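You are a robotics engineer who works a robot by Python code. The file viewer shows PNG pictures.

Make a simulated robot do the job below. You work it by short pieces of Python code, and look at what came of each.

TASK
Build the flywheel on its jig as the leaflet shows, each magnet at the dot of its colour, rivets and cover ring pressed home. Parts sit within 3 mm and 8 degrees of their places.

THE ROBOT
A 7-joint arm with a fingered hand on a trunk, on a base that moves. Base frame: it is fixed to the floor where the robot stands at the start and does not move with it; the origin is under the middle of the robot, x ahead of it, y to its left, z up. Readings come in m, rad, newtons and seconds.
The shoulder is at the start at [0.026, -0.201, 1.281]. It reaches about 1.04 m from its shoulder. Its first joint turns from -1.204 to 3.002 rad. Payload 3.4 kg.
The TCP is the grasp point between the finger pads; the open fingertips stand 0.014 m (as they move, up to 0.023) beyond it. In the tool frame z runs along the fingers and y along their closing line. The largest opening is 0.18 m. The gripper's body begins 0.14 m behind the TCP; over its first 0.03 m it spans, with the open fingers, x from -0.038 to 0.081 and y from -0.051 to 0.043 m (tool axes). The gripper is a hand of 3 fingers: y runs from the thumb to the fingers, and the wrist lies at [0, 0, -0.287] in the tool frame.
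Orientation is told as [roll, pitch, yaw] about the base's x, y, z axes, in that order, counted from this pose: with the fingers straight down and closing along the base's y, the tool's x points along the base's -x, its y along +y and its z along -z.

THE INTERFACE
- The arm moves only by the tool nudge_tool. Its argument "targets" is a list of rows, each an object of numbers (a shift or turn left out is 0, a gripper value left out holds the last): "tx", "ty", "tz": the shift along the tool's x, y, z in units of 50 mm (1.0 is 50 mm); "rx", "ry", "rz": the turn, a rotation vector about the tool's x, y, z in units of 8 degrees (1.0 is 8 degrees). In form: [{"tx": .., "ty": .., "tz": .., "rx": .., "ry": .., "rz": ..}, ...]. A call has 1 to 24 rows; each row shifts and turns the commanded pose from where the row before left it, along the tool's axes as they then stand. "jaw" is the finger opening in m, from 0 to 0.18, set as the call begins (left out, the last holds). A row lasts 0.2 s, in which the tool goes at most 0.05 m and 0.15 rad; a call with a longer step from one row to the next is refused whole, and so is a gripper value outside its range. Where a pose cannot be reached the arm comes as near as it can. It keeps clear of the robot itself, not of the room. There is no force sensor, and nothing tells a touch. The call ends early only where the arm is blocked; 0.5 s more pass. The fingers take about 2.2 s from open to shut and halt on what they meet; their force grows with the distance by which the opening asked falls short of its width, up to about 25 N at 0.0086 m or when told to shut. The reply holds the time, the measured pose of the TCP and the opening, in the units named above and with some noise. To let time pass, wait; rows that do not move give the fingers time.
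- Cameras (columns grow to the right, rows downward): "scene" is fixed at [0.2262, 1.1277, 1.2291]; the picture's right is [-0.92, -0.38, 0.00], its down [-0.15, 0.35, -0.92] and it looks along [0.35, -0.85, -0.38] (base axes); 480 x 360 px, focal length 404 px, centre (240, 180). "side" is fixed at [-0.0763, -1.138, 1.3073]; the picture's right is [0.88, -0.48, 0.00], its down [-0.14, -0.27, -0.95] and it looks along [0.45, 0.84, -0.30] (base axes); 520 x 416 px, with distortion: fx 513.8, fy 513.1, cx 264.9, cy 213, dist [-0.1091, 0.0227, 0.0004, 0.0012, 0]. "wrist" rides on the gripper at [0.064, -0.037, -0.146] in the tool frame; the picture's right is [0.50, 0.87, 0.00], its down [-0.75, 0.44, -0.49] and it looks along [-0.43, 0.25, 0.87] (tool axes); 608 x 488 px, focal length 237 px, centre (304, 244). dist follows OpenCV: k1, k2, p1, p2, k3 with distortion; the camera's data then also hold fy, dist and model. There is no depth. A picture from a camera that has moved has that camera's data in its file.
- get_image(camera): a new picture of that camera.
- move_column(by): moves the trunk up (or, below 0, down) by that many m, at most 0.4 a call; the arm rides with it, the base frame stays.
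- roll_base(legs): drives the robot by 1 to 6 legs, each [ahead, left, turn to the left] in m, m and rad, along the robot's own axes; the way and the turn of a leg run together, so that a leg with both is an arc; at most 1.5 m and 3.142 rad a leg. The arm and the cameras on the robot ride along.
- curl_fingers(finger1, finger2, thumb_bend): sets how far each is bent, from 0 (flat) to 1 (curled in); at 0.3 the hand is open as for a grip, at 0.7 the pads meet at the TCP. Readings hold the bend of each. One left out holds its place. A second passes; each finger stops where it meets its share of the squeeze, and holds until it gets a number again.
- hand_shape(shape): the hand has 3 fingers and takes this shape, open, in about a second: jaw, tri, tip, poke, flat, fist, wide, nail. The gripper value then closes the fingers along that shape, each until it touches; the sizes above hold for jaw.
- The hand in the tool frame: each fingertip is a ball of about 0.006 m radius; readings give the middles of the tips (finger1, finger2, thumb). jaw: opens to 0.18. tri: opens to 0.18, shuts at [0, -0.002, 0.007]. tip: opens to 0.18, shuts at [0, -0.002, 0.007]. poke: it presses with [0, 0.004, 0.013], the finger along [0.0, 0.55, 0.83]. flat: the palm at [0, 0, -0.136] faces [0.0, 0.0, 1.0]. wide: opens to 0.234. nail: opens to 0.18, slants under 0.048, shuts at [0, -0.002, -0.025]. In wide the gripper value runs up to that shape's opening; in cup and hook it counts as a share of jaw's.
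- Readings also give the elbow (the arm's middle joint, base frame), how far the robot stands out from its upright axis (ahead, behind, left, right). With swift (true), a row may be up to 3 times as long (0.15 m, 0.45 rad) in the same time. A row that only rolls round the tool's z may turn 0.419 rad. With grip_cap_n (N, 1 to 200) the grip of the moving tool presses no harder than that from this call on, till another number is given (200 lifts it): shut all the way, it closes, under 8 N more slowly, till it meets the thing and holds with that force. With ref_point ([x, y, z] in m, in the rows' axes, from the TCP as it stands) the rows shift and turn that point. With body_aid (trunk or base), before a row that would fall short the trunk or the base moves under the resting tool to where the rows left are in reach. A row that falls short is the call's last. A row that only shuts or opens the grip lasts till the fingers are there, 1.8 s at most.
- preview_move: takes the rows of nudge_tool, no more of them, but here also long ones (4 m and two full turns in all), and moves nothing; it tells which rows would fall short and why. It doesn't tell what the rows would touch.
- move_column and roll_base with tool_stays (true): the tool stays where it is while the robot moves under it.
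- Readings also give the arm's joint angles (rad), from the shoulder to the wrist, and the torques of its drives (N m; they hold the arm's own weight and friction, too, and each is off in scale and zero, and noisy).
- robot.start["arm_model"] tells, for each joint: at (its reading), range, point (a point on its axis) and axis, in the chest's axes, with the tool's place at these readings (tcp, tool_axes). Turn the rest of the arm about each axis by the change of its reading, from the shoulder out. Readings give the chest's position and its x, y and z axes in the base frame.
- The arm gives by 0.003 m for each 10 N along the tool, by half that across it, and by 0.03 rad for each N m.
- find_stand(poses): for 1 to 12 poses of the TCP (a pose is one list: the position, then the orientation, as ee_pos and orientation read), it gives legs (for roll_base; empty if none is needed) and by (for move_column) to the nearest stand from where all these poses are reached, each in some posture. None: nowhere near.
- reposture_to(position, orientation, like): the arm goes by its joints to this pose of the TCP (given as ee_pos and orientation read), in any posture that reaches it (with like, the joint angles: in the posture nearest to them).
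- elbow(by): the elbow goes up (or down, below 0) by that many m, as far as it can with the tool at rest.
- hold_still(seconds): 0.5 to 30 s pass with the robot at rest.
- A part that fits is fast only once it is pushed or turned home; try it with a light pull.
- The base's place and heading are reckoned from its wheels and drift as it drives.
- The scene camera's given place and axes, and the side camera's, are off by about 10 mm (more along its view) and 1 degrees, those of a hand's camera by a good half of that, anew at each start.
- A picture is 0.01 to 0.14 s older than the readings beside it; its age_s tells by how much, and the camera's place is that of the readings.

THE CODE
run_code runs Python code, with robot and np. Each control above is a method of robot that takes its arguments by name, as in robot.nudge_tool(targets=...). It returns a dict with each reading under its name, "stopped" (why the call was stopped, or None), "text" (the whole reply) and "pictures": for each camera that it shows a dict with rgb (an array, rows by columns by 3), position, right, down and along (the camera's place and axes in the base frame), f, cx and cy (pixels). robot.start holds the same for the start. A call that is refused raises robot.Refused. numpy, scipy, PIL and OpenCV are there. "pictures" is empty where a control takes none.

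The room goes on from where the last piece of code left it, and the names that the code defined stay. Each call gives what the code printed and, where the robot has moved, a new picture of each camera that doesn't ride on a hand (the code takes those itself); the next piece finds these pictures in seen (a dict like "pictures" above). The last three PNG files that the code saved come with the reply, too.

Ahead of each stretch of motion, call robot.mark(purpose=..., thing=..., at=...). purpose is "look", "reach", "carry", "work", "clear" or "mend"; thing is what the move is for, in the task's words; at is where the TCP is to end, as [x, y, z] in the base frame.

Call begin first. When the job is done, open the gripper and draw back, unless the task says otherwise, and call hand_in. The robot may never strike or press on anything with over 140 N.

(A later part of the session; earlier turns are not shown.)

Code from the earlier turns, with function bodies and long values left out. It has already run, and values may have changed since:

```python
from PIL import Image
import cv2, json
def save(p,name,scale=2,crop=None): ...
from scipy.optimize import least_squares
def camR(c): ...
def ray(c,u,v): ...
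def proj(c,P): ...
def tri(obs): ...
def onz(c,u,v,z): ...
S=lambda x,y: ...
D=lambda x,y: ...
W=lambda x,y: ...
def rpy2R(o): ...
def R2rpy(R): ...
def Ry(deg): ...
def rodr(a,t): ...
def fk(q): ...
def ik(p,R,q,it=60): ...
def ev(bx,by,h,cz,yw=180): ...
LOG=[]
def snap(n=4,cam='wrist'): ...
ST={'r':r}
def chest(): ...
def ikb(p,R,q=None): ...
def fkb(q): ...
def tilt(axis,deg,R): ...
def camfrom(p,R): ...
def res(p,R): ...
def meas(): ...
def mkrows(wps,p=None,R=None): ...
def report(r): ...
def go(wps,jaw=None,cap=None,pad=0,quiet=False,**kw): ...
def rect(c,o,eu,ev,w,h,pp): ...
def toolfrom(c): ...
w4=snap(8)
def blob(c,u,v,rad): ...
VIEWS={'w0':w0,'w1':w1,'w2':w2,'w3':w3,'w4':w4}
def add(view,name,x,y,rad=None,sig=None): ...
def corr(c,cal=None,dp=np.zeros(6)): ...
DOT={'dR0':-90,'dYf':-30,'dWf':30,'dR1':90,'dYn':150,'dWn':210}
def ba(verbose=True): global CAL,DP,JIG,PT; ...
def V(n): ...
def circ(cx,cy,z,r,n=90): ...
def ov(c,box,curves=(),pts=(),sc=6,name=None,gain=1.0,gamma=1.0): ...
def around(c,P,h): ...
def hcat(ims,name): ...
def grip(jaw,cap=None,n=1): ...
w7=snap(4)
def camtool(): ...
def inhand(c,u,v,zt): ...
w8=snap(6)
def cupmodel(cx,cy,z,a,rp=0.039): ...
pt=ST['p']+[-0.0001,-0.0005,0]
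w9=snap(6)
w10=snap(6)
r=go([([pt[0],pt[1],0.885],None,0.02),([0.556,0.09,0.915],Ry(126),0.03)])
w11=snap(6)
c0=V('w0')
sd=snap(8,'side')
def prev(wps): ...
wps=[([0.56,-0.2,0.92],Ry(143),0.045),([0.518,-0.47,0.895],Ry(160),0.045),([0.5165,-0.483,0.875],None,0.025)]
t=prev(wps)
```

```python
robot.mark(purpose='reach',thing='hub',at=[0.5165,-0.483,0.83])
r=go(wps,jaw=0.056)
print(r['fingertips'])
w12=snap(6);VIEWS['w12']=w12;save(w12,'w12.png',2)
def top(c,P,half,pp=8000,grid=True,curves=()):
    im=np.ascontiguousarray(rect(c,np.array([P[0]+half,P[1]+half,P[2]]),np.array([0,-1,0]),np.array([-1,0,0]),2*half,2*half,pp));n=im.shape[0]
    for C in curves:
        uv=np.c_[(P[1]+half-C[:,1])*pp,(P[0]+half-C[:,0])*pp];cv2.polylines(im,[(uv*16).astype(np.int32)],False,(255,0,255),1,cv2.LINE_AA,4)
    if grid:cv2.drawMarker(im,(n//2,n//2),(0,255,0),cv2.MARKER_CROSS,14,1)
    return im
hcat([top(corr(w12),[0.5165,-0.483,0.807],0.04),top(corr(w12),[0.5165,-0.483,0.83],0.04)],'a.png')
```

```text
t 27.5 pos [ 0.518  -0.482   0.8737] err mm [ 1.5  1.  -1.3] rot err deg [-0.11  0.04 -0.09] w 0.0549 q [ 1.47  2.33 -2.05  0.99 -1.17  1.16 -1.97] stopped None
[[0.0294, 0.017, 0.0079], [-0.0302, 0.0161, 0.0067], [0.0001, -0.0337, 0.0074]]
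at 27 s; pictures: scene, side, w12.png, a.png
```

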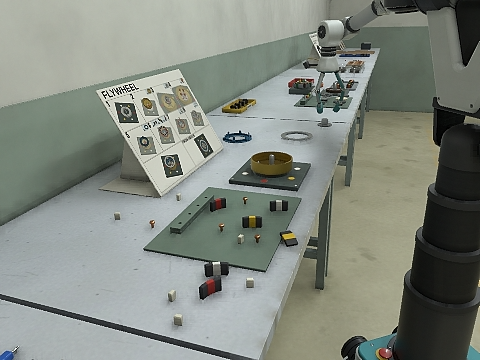

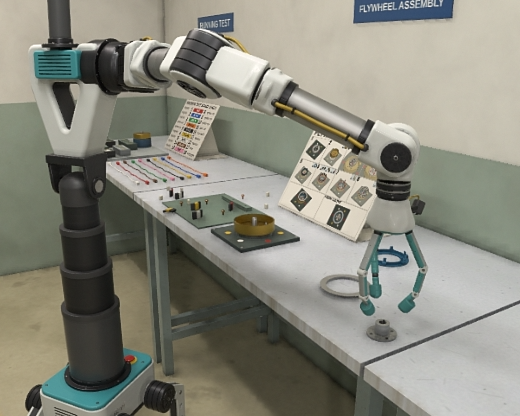

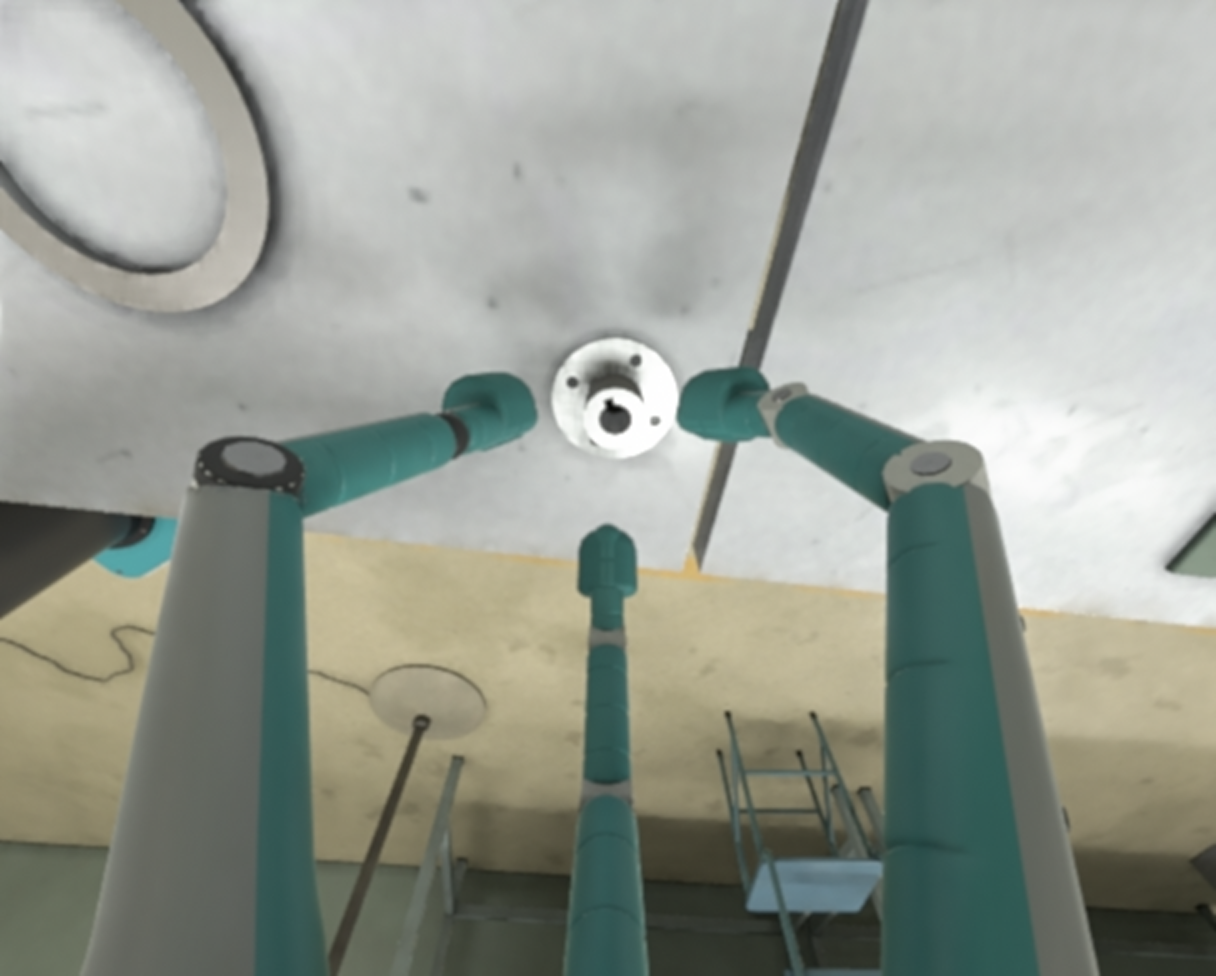

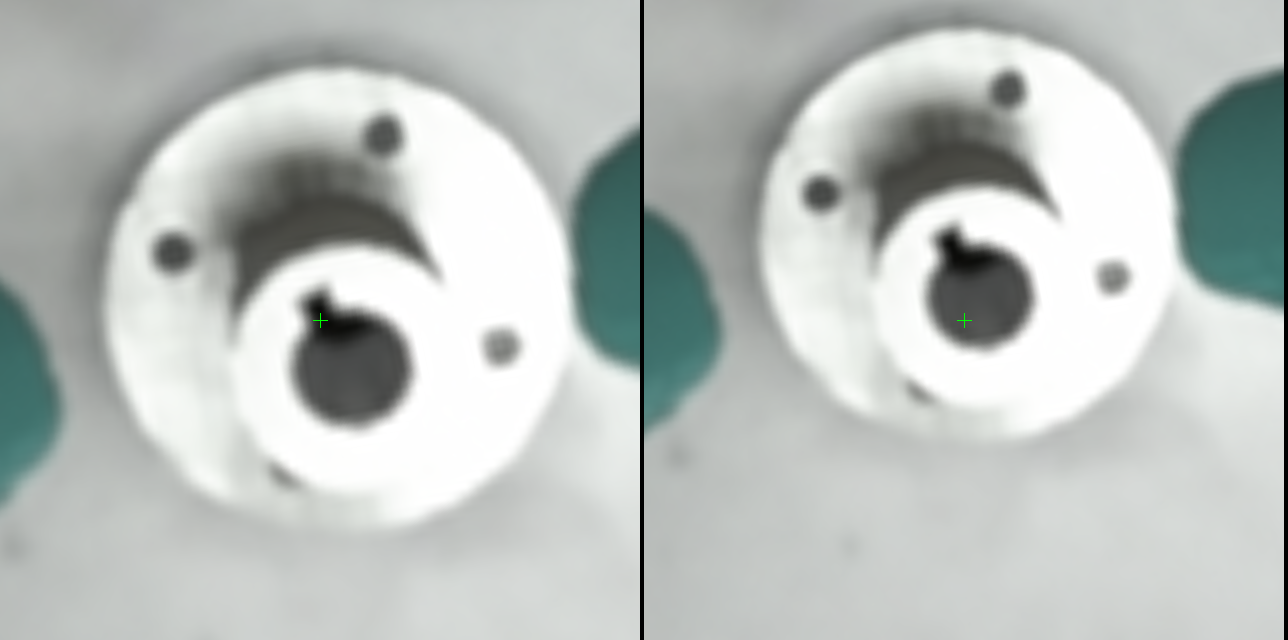

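```python
r=go([([0.5183,-0.4854,0.85],None,0.025),([0.5183,-0.4854,0.8275],None,0.012)])
w13=snap(4);VIEWS['w13']=w13
a=top(corr(w13),[0.5191,-0.4852,0.807],0.04)
r=grip(0.012,cap=18)
w14=snap(4)
hcat([a,top(corr(w14),[0.5191,-0.4852,0.807],0.04)],'a.png')
robot.mark(purpose='carry',thing='hub',at=[0.5557,0.1128,0.855])
r=go([([0.5183,-0.4854,0.845],None,0.018),([0.525,-0.45,0.89],Ry(152),0.035)])
w15=snap(6);save(w15,'w15.png',6,(230,160,380,290));print(r['fingertips'])
sd=snap(6,'side');save(sd,'b.png',8,(330,220,440,340))
```

```text
t 28.7 pos [ 0.519  -0.4854  0.8268] err mm [ 0.7  0.  -0.7] rot err deg [-0.07  0.15 -0.09] w 0.0549 q [ 1.58  2.29 -2.16  0.91 -1.17  1.11 -2.01] stopped None
t 30.1 pos [ 0.5192 -0.4855  0.8265] err mm [ 0.9 -0.1 -1. ] rot err deg [-0.07  0.15 -0.03] w 0.0233 q [ 1.58  2.29 -2.16  0.91 -1.18  1.11 -2.  ] stopped None
tips [[0.0135, 0.0095, 0.0075], [-0.0144, 0.0094, 0.0072], [-0.0008, -0.016, 0.0062]] [0.65, 0.65, 0.65]
t 31.3 pos [ 0.5246 -0.449   0.8903] err mm [-0.4  1.   0.3] rot err deg [0.03 0.31 0.01] w 0.0232 q [ 1.39  2.36 -1.98  1.14 -1.18  1.14 -1.73] stopped None
[[0.0147, 0.0081, 0.0068], [-0.0144, 0.0094, 0.0072], [-0.0008, -0.016, 0.0062]]
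at 31 s; pictures: scene, side, a.png, w15.png, b.png
```

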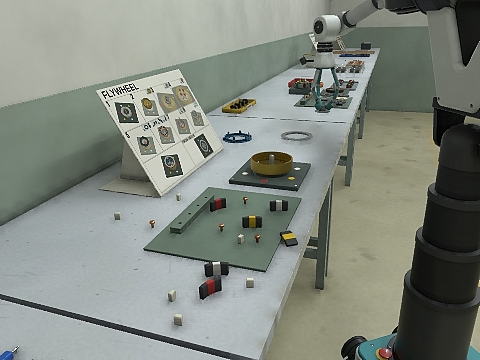

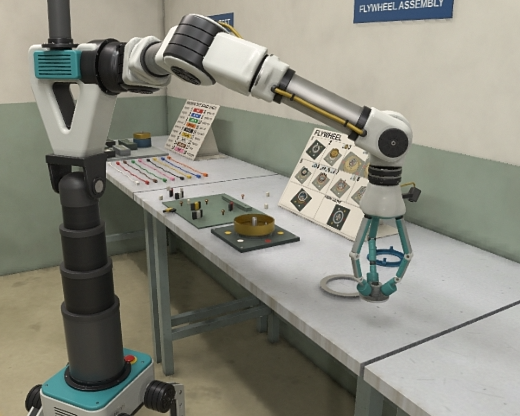

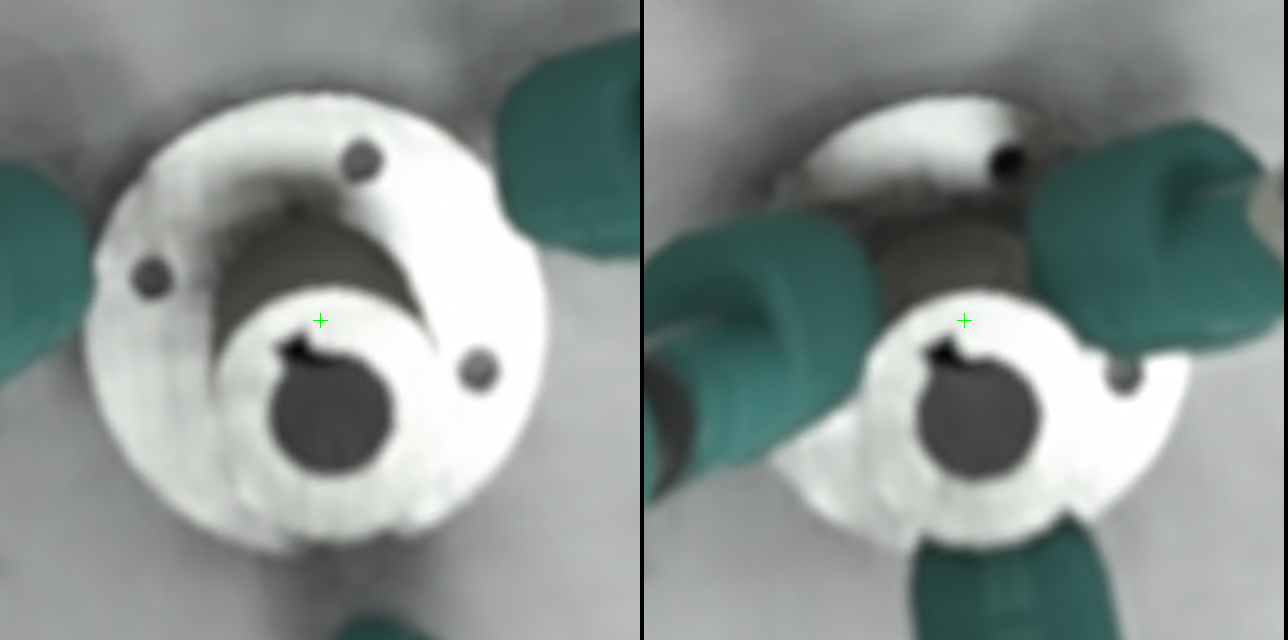

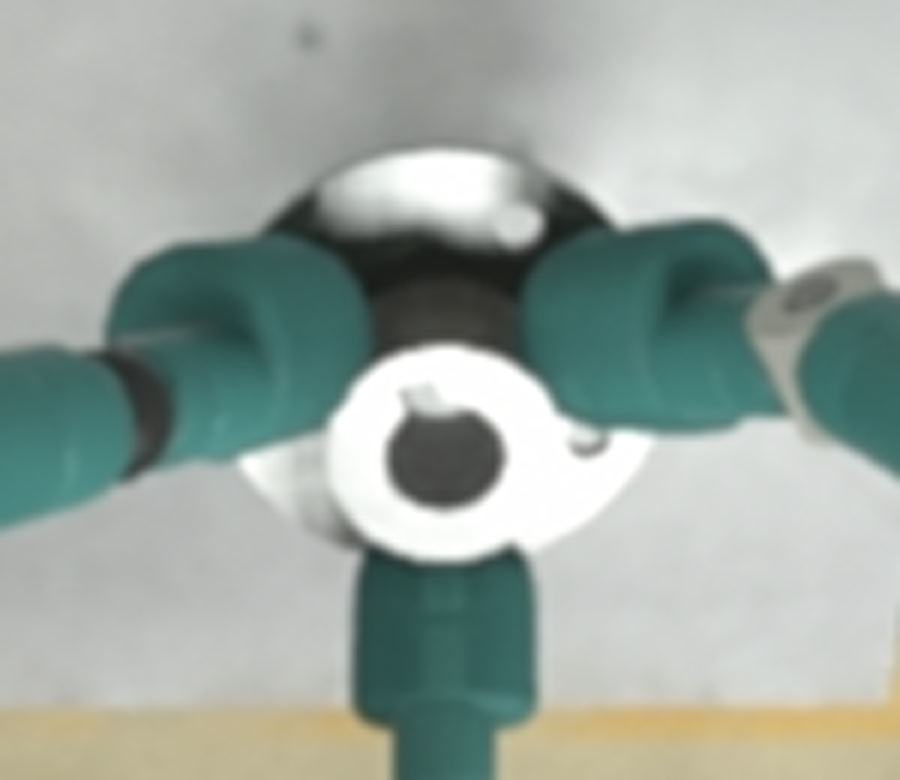

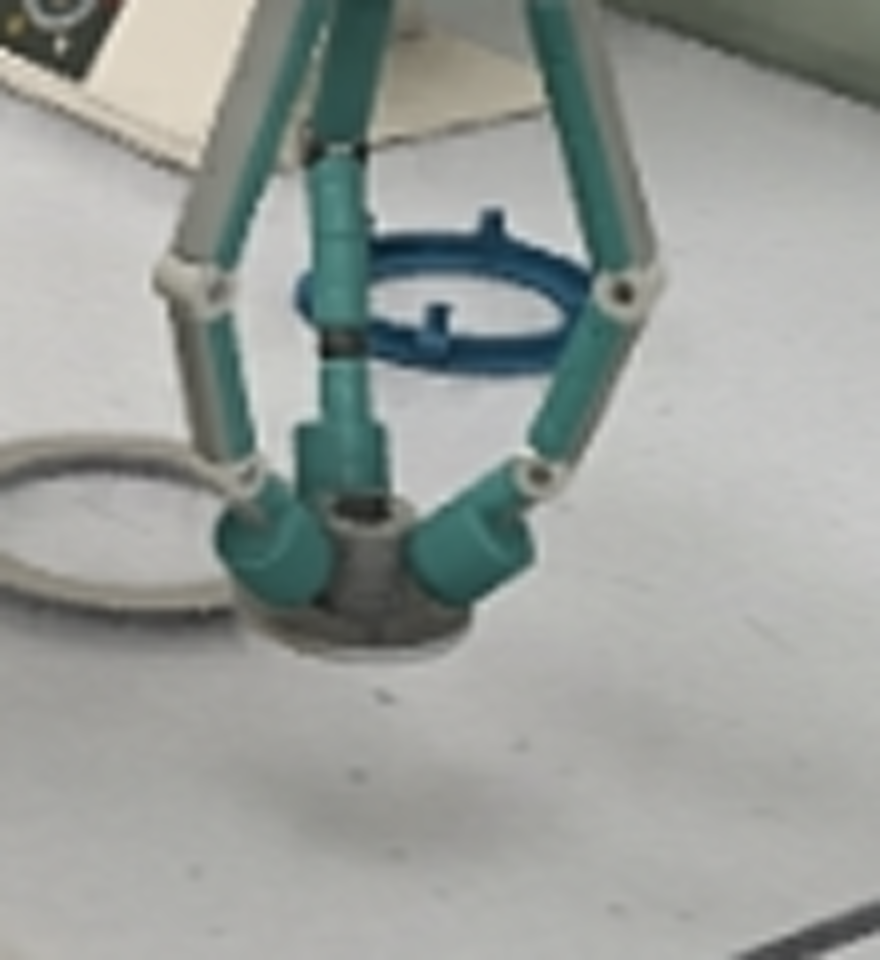

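```python
def samp(c,P):
    uv=proj(c,P.reshape(-1,3)).astype(np.float32).reshape(P.shape[:-1]+(2,))
    return cv2.remap(c['rgb'].astype(np.float32),uv[...,0]-0.5,uv[...,1]-0.5,cv2.INTER_LINEAR,borderValue=(0,255,255)),uv
def dotedges(c,name,rd=0.0095,sh=np.zeros(2)):
    P=PT[name]+np.r_[sh,0];a=np.linspace(0,2*np.pi,48,endpoint=False);rr=np.linspace(rd-0.0045,rd+0.0045,46)
    G=P+np.stack([np.outer(np.cos(a),rr),np.outer(np.sin(a),rr),np.zeros((48,46))],2);I,uv=samp(c,G)
    E=[]
    for k in range(48):
        i,o=I[k,:3].mean(0),I[k,-3:].mean(0)
        plate=(abs(o[1]-o[0])<0.14*o[1]+4) and (abs(o[2]-o[1])<0.12*o[1]+3) and o[1]<150 and o[1]>18
        col={'R':i[0]>1.7*i[1] and i[0]>70,'Y':i[0]>1.6*i[2] and i[1]>1.4*i[2] and i[0]>90 and i[1]>0.62*i[0],'W':i.min()>o[1]+35 and i[2]>0.8*i[0] and i[0]>0.93*i[1]}[name[1]]
        if not(plate and col):continue
        t=((I[k]-o)@(i-o))/((i-o)@(i-o));j=np.where(t<0.5)[0]
        if len(j)==0 or j[0]==0:continue
        j=j[0];f=(t[j-1]-0.5)/(t[j-1]-t[j]);E.append(uv[k,j-1]*(1-f)+uv[k,j]*f)
    return np.array(E).reshape(-1,2)
def onzs(c,uv,z):
    d=np.c_[(uv[:,0]-c['cx'])/c['f'],(uv[:,1]-c['cy'])/c['f'],np.ones(len(uv))]@camR(c).T
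    return c['position']+d*((z-c['position'][2])/d[:,2])[:,None]
def fix(w,verbose=True):
    dp=np.zeros(6);rd=0.0095
    for it in range(2):
        c=corr(w,None,dp);E={n:dotedges(c,n) for n in DOT};E={n:e for n,e in E.items() if len(e)>=16}
        if not E: print('no dots');return c
        def f(x):
            cc=corr(w,None,x[:6]);e=[(np.linalg.norm(onzs(cc,E[n],PT[n][2])[:,:2]-PT[n][:2],axis=1)-x[6])/0.0006 for n in E]
            return np.r_[np.concatenate(e),x[:3]/0.0012,x[3:6]/0.003,(x[6]-0.0096)/0.0003]
        s=least_squares(f,np.r_[dp,rd],x_scale=0.001,loss='soft_l1');dp=s.x[:6];rd=s.x[6]
    c=corr(w,None,dp);c['dp']=dp
    Rt=camR(c)@camR(camtool()).T;c['Rt']=Rt;c['tcp']=c['position']-Rt@camtool()['position']
    if verbose:print('fix',{n:len(e) for n,e in E.items()},'dp',(dp*1000).round(1),'rd %.4f rms %.2f'%(rd,0.6*np.sqrt(np.mean(s.fun**2))),'tcp',c['tcp'])
    return c
for w in (w4,w7,w8,w9,w10,w11):fix(w)
hb=inhand(w15,230+445/6,160+458/6,-0.003);print('bore top in hand',hb)
RH=Ry(160-(29.3+90-np.degrees(JIG[4])))
pt=np.r_[JIG[:2],0.892]-RH@np.r_[hb[:2],0]-[0.0008,0.0005,0]
wps=[([0.555,-0.2,0.915],Ry(105),0.045),([0.556,0.06,0.91],Ry(52),0.045),(pt+[0,0,0.006],RH,0.03),(pt,None,0.01)]
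print(prev(wps))
r=go(wps)
w16=snap(6);VIEWS['w16']=w16;save(w16,'w16.png',2);c=fix(w16)
print('bore',c['tcp']+c['Rt']@inhand(w16,230+445/6,160+458/6,-0.003),JIG[:2])
```

```text
fix {'dR0': 48, 'dYf': 48, 'dWf': 48, 'dYn': 48, 'dWn': 48} dp [-0.8  0.3  0.2  0.8 -0.5  0.5] rd 0.0091 rms 0.17 tcp [ 0.5716 -0.0714  0.9302]
fix {'dYf': 48, 'dWf': 48, 'dR1': 17, 'dYn': 45, 'dWn': 48} dp [-0.5  0.3  1.1 -2.1  1.   1.1] rd 0.0091 rms 0.23 tcp [ 0.5661 -0.0841  0.8939]
fix {'dYf': 48, 'dWf': 48} dp [-0.1  0.1 -0.1  0.   0.1  0.1] rd 0.0089 rms 0.14 tcp [0.5555 0.1146 0.8908]
fix {'dYf': 48, 'dWf': 48} dp [-1.2  1.5 -0.4  1.   1.   0.9] rd 0.0088 rms 0.19 tcp [0.555  0.1147 0.8606]
fix {'dYf': 48, 'dWf': 48} dp [-0.7  0.2 -0.6 -0.   0.6  0.8] rd 0.0088 rms 0.18 tcp [0.5551 0.1145 0.8481]
fix {'dR0': 48, 'dYf': 48, 'dWf': 38, 'dWn': 25} dp [-0.3  0.7  0.2  0.6 -0.8 -0.3] rd 0.0088 rms 0.16 tcp [0.557  0.0902 0.9147]
bore top in hand [ 0.0001  0.001  -0.003 ]
every row is in reach
fingertips at the last pose, as now bent (base frame): [[0.54, 0.108, 0.885], [0.56, 0.128, 0.885], [0.566, 0.1, 0.886]]
t 35.6 pos [0.5554 0.1121 0.8921] err mm [-0.3  0.5  0.1] rot err deg [-0.03  0.28 -0.01] w 0.0233 q [ 0.69  1.79 -1.09  2.24 -1.7   1.15  2.04] stopped None
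fix {'dR0': 48, 'dYf': 35, 'dWn': 48} dp [-0.8 -0.5  0.6 -0.7  1.   1.2] rd 0.0088 rms 0.15 tcp [0.556  0.1121 0.891 ]
bore [0.5553 0.1128 0.894 ] [0.5557 0.1128]
at 36 s; pictures: scene, side, w16.png
```

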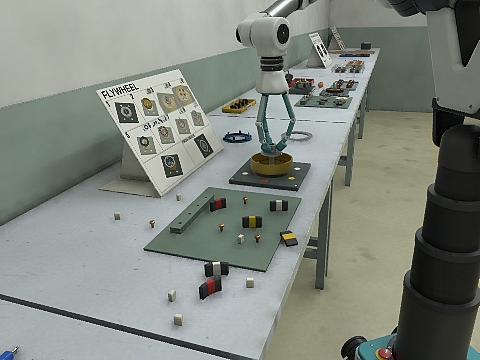

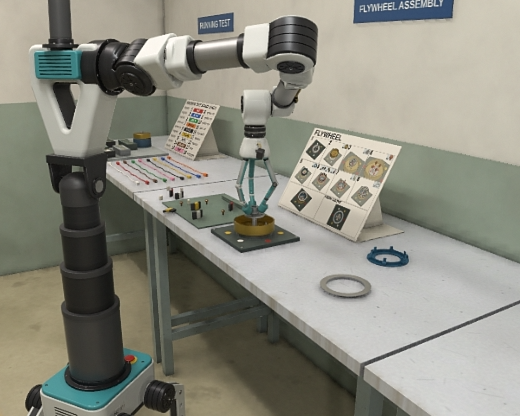

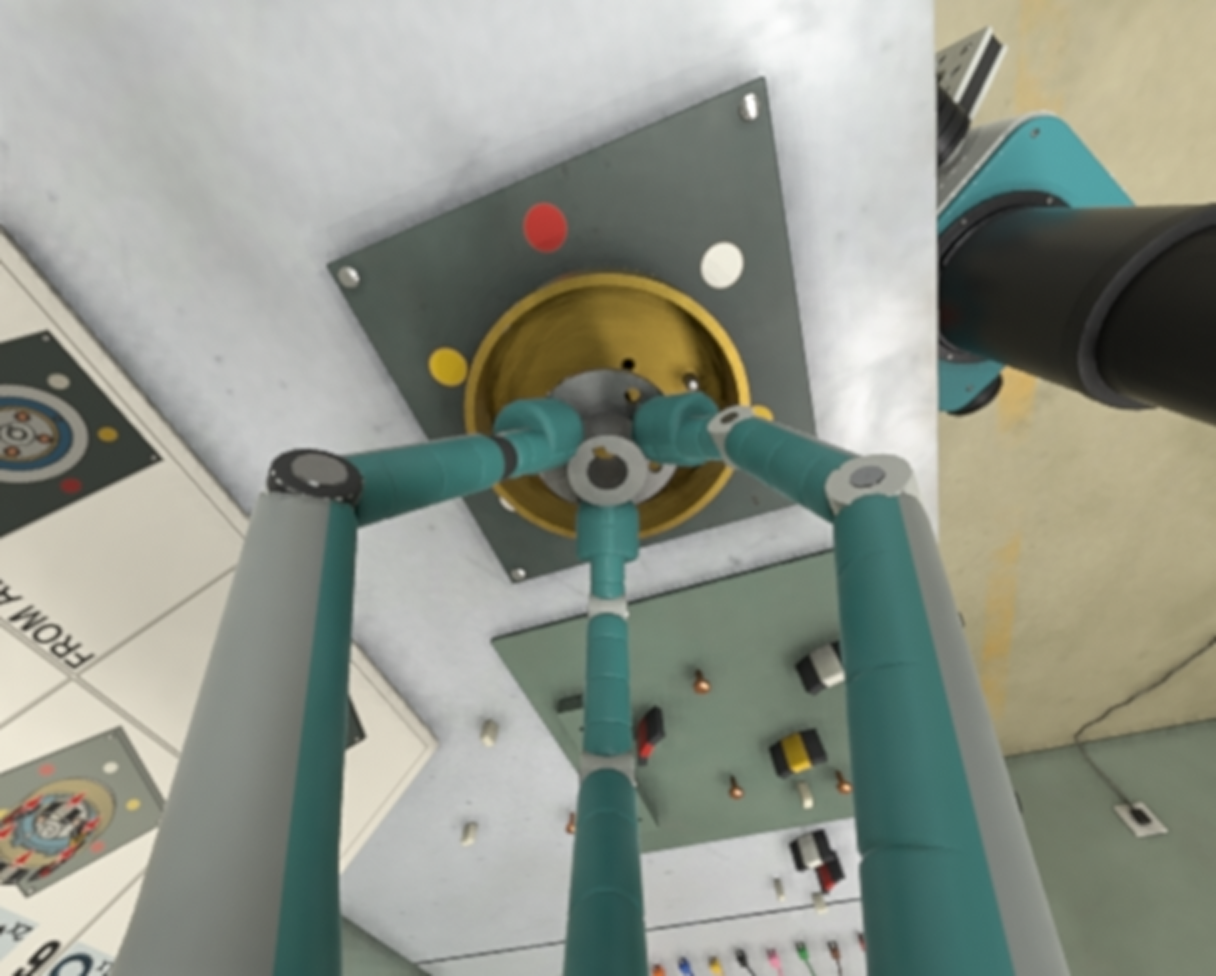

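```python
r=go([([pt[0]+0.0002,pt[1],0.874],None,0.005)]);print(r['joint torques'],LOG[-2]['joint torques'])
w17=snap(4);c=fix(w17)
hcat([ov(w16,(250,160,360,280),sc=6),ov(w17,(250,160,360,280),sc=6)],'a.png')
```

```text
t 36.9 pos [0.5564 0.1107 0.8734] err mm [ 0.5 -0.9 -0.6] rot err deg [ 0.01  0.32 -0.12] w 0.0233 q [ 0.67  1.77 -1.12  2.22 -1.73  1.12  2.05] stopped None
[3.88, 13.18, 7.73, 2.48, 0.73, 0.56, -0.01] [4.69, 13.18, 8.06, 2.25, 0.85, -0.05, -0.04]
fix {'dR0': 48, 'dYf': 34, 'dWn': 48} dp [-0.1 -1.   0.3 -1.2  0.5 -0.5] rd 0.0088 rms 0.15 tcp [0.5553 0.1113 0.8734]
at 37 s; pictures: scene, side, a.png
```

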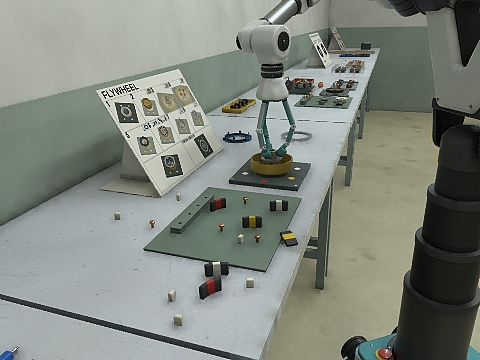

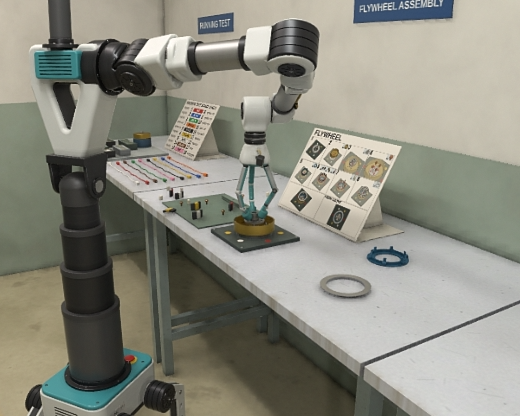

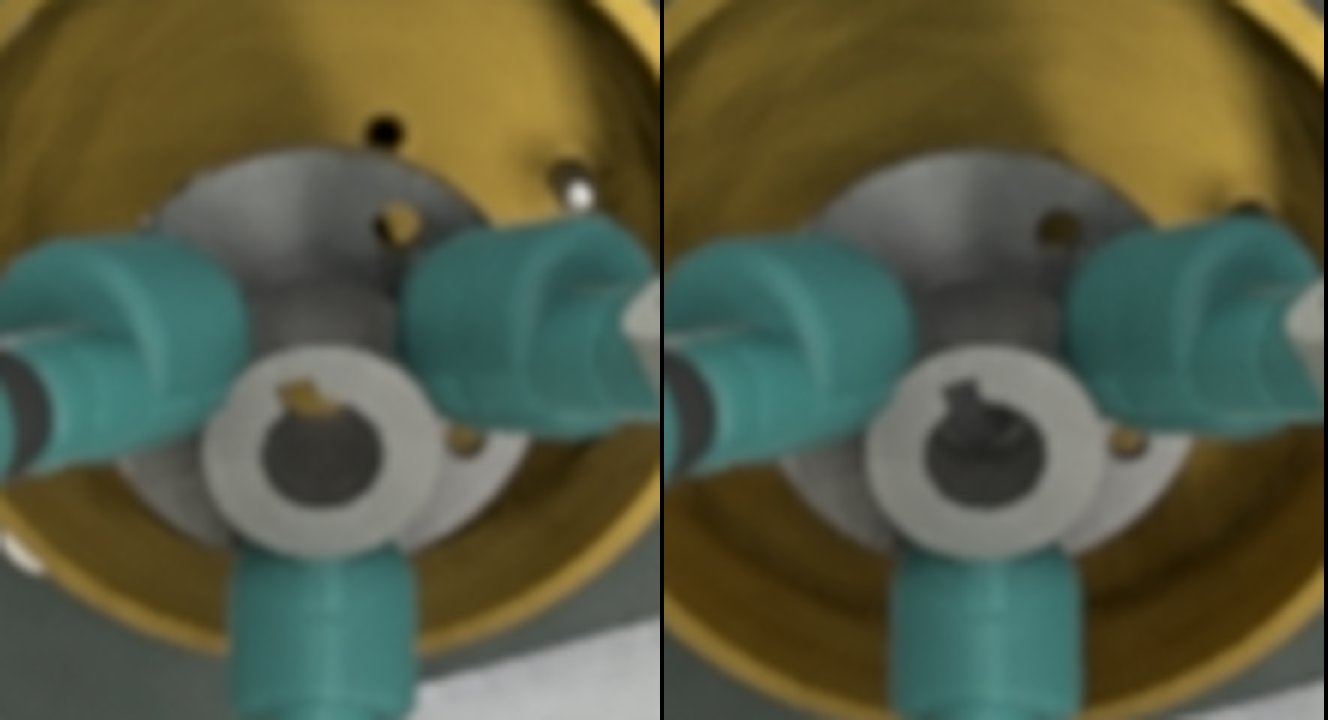

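```python
r=go([([pt[0]+0.0005,pt[1]+0.0005,0.853],None,0.006)]);print(r['joint torques'])
w18=snap(4);c=fix(w18)
hcat([ov(w17,(250,160,360,280),sc=6),ov(w18,(250,160,360,280),sc=6)],'a.png')
```

```text
t 38.2 pos [0.555  0.1104 0.8552] err mm [-1.2 -1.7  2.2] rot err deg [ 0.01  0.32 -0.12] w 0.0232 q [ 0.64  1.73 -1.14  2.2  -1.77  1.09  2.06] stopped None
[4.86, 13.69, 8.01, 3.01, 0.69, 0.01, -0.03]
fix {'dR0': 48, 'dYf': 33, 'dWn': 48} dp [ 0.7 -0.3  0.9 -0.4 -0.8  0. ] rd 0.0088 rms 0.16 tcp [0.5556 0.1115 0.8532]
at 38 s; pictures: scene, side, a.png
```

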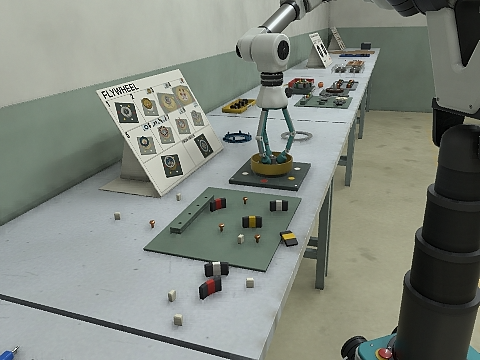

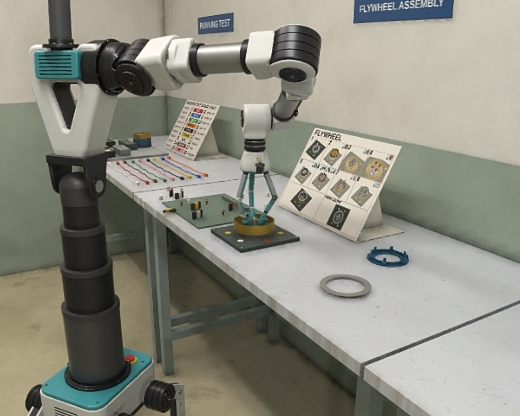

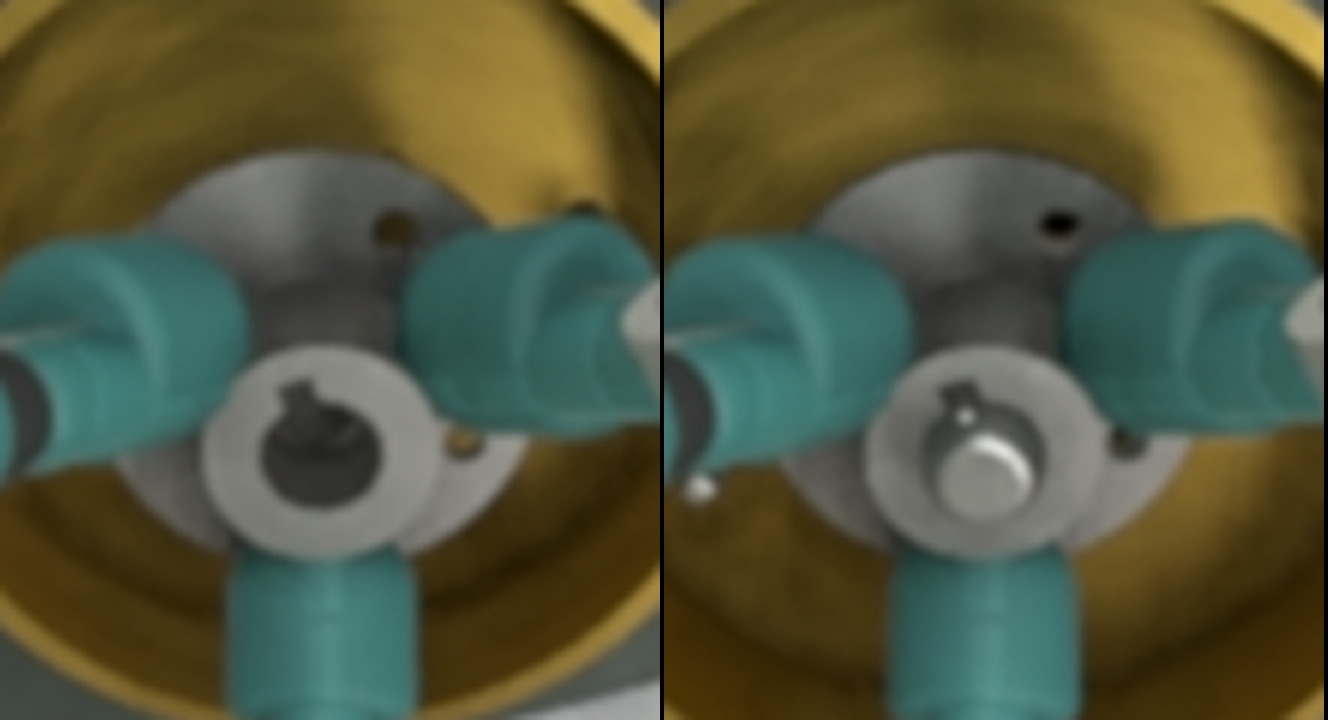

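```python
robot.mark(purpose='clear',thing='hub',at=[0.556,0.125,0.895])
r=grip(0.04)
r=go([([ST['p'][0],ST['p'][1],0.88],None,0.015),([0.556,0.125,0.895],None,0.02)])
w19=snap(8);VIEWS['w19']=w19;c=fix(w19)
hcat([top(c,[*JIG[:2],0.8345],0.06,6000,curves=cupmodel(JIG[0],JIG[1],0.8345,JIG[4])[5:]+[circ(*JIG[:2],0.8345,0.029)]),ov(w19,(230,130,380,280),sc=5)],'a.png')
save(w19,'w19.png',2)
ims=[]
for cam,P in[(corr(w16),[0.553,0.31,0.812]),(V('w11'),[0.553,0.31,0.812]),(V('w8'),[0.552,0.45,0.812]),(corr(w19),[0.553,0.31,0.812]),(snap(8,'scene'),[0.705,0.475,0.80])]:
    ims.append(ov(cam,around(cam,P,14),sc=11))
hcat(ims,'b.png')
```

```text
t 39.6 pos [0.5552 0.1106 0.855 ] err mm [-1.  -1.5  2. ] rot err deg [-0.07  0.25 -0.12] w 0.0395 q [ 0.64  1.73 -1.14  2.2  -1.77  1.09  2.06] stopped None
tips [[0.0242, 0.0143, 0.0075], [-0.0232, 0.0131, 0.0066], [0.0002, -0.0263, 0.0081]] [0.61, 0.61, 0.61]
t 40.6 pos [0.5563 0.1253 0.8969] err mm [0.3 0.3 1.9] rot err deg [-0.07  0.25 -0.12] w 0.0397 q [ 0.69  1.75 -1.05  2.24 -1.7   1.19  2.07] stopped None
fix {'dR0': 48, 'dYf': 33, 'dWn': 48} dp [-0.2 -0.1 -0.2 -0.3  0.6  0.3] rd 0.0088 rms 0.15 tcp [0.556  0.1253 0.8956]
at 41 s; pictures: scene, side, a.png, w19.png, b.png
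```

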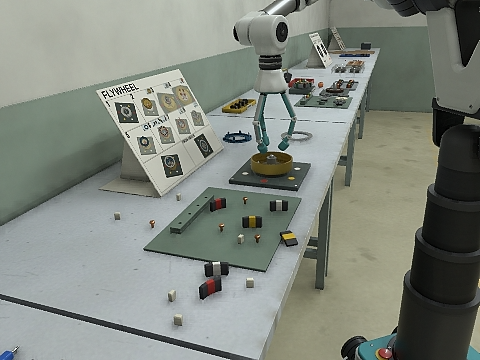

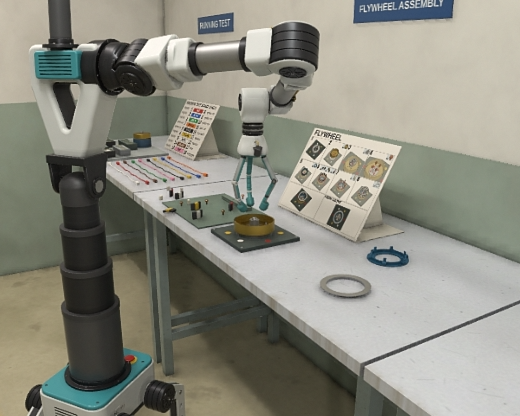

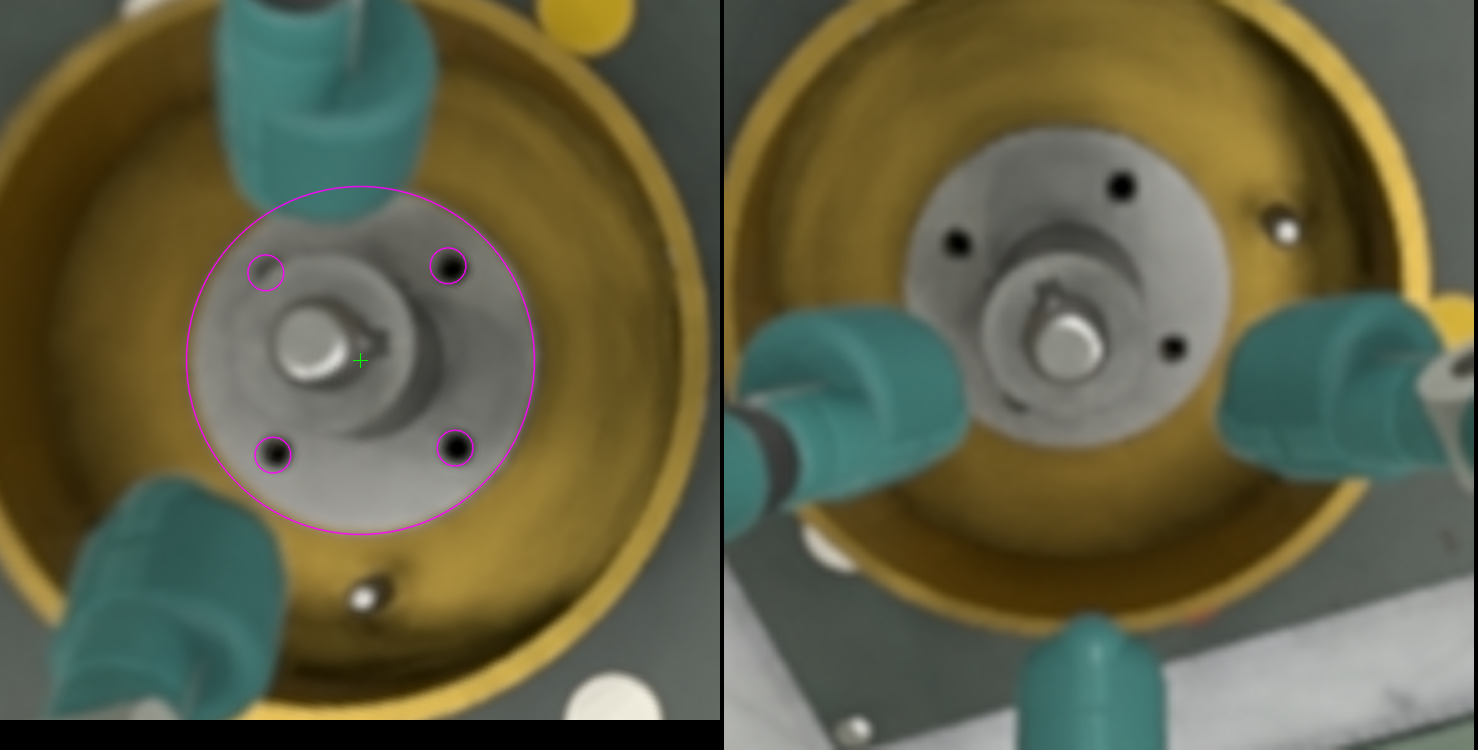

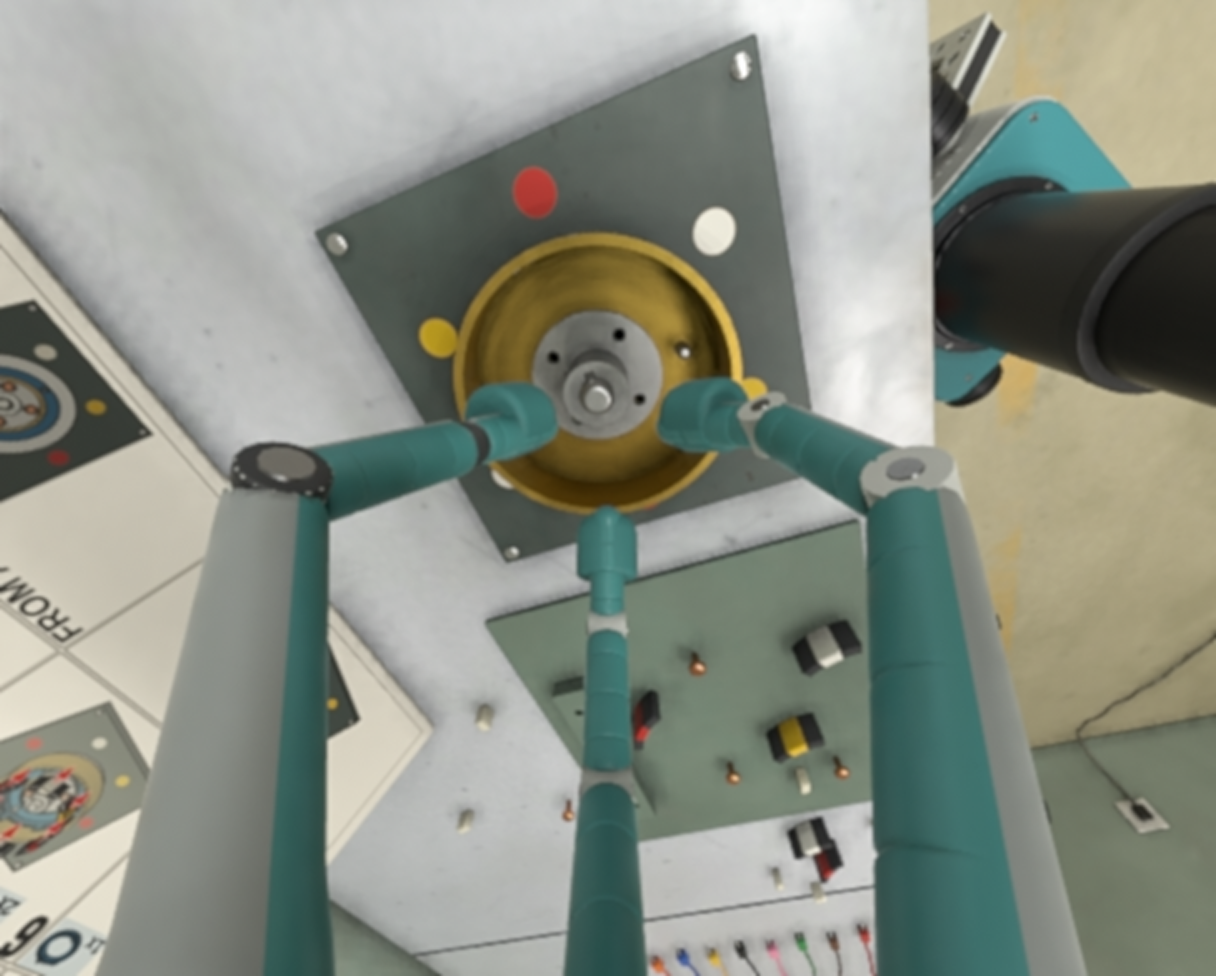

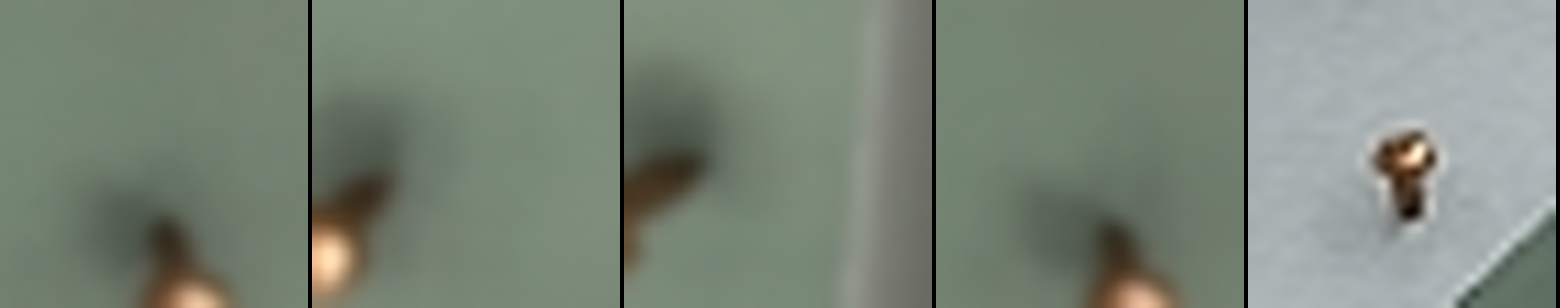

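```python
sdh=sd
sd=snap(12,'side');sc_=snap(12,'scene')
p,R=meas();T=np.array(r['fingertips'])@R.T+p
hcat([ov(sd,(225,165,290,225),sc=12),ov(sc_,(245,105,305,165),sc=12)],'a.png')
ct=dict(camtool(),rgb=w19['rgb'])
ov(ct,(220,175,400,310),pts=r['fingertips'],sc=8,name='b.png')
ov(sdh,(350,270,405,305),sc=24,name='c.png')
```

```text
at 41 s; pictures: a.png, b.png, c.png
```

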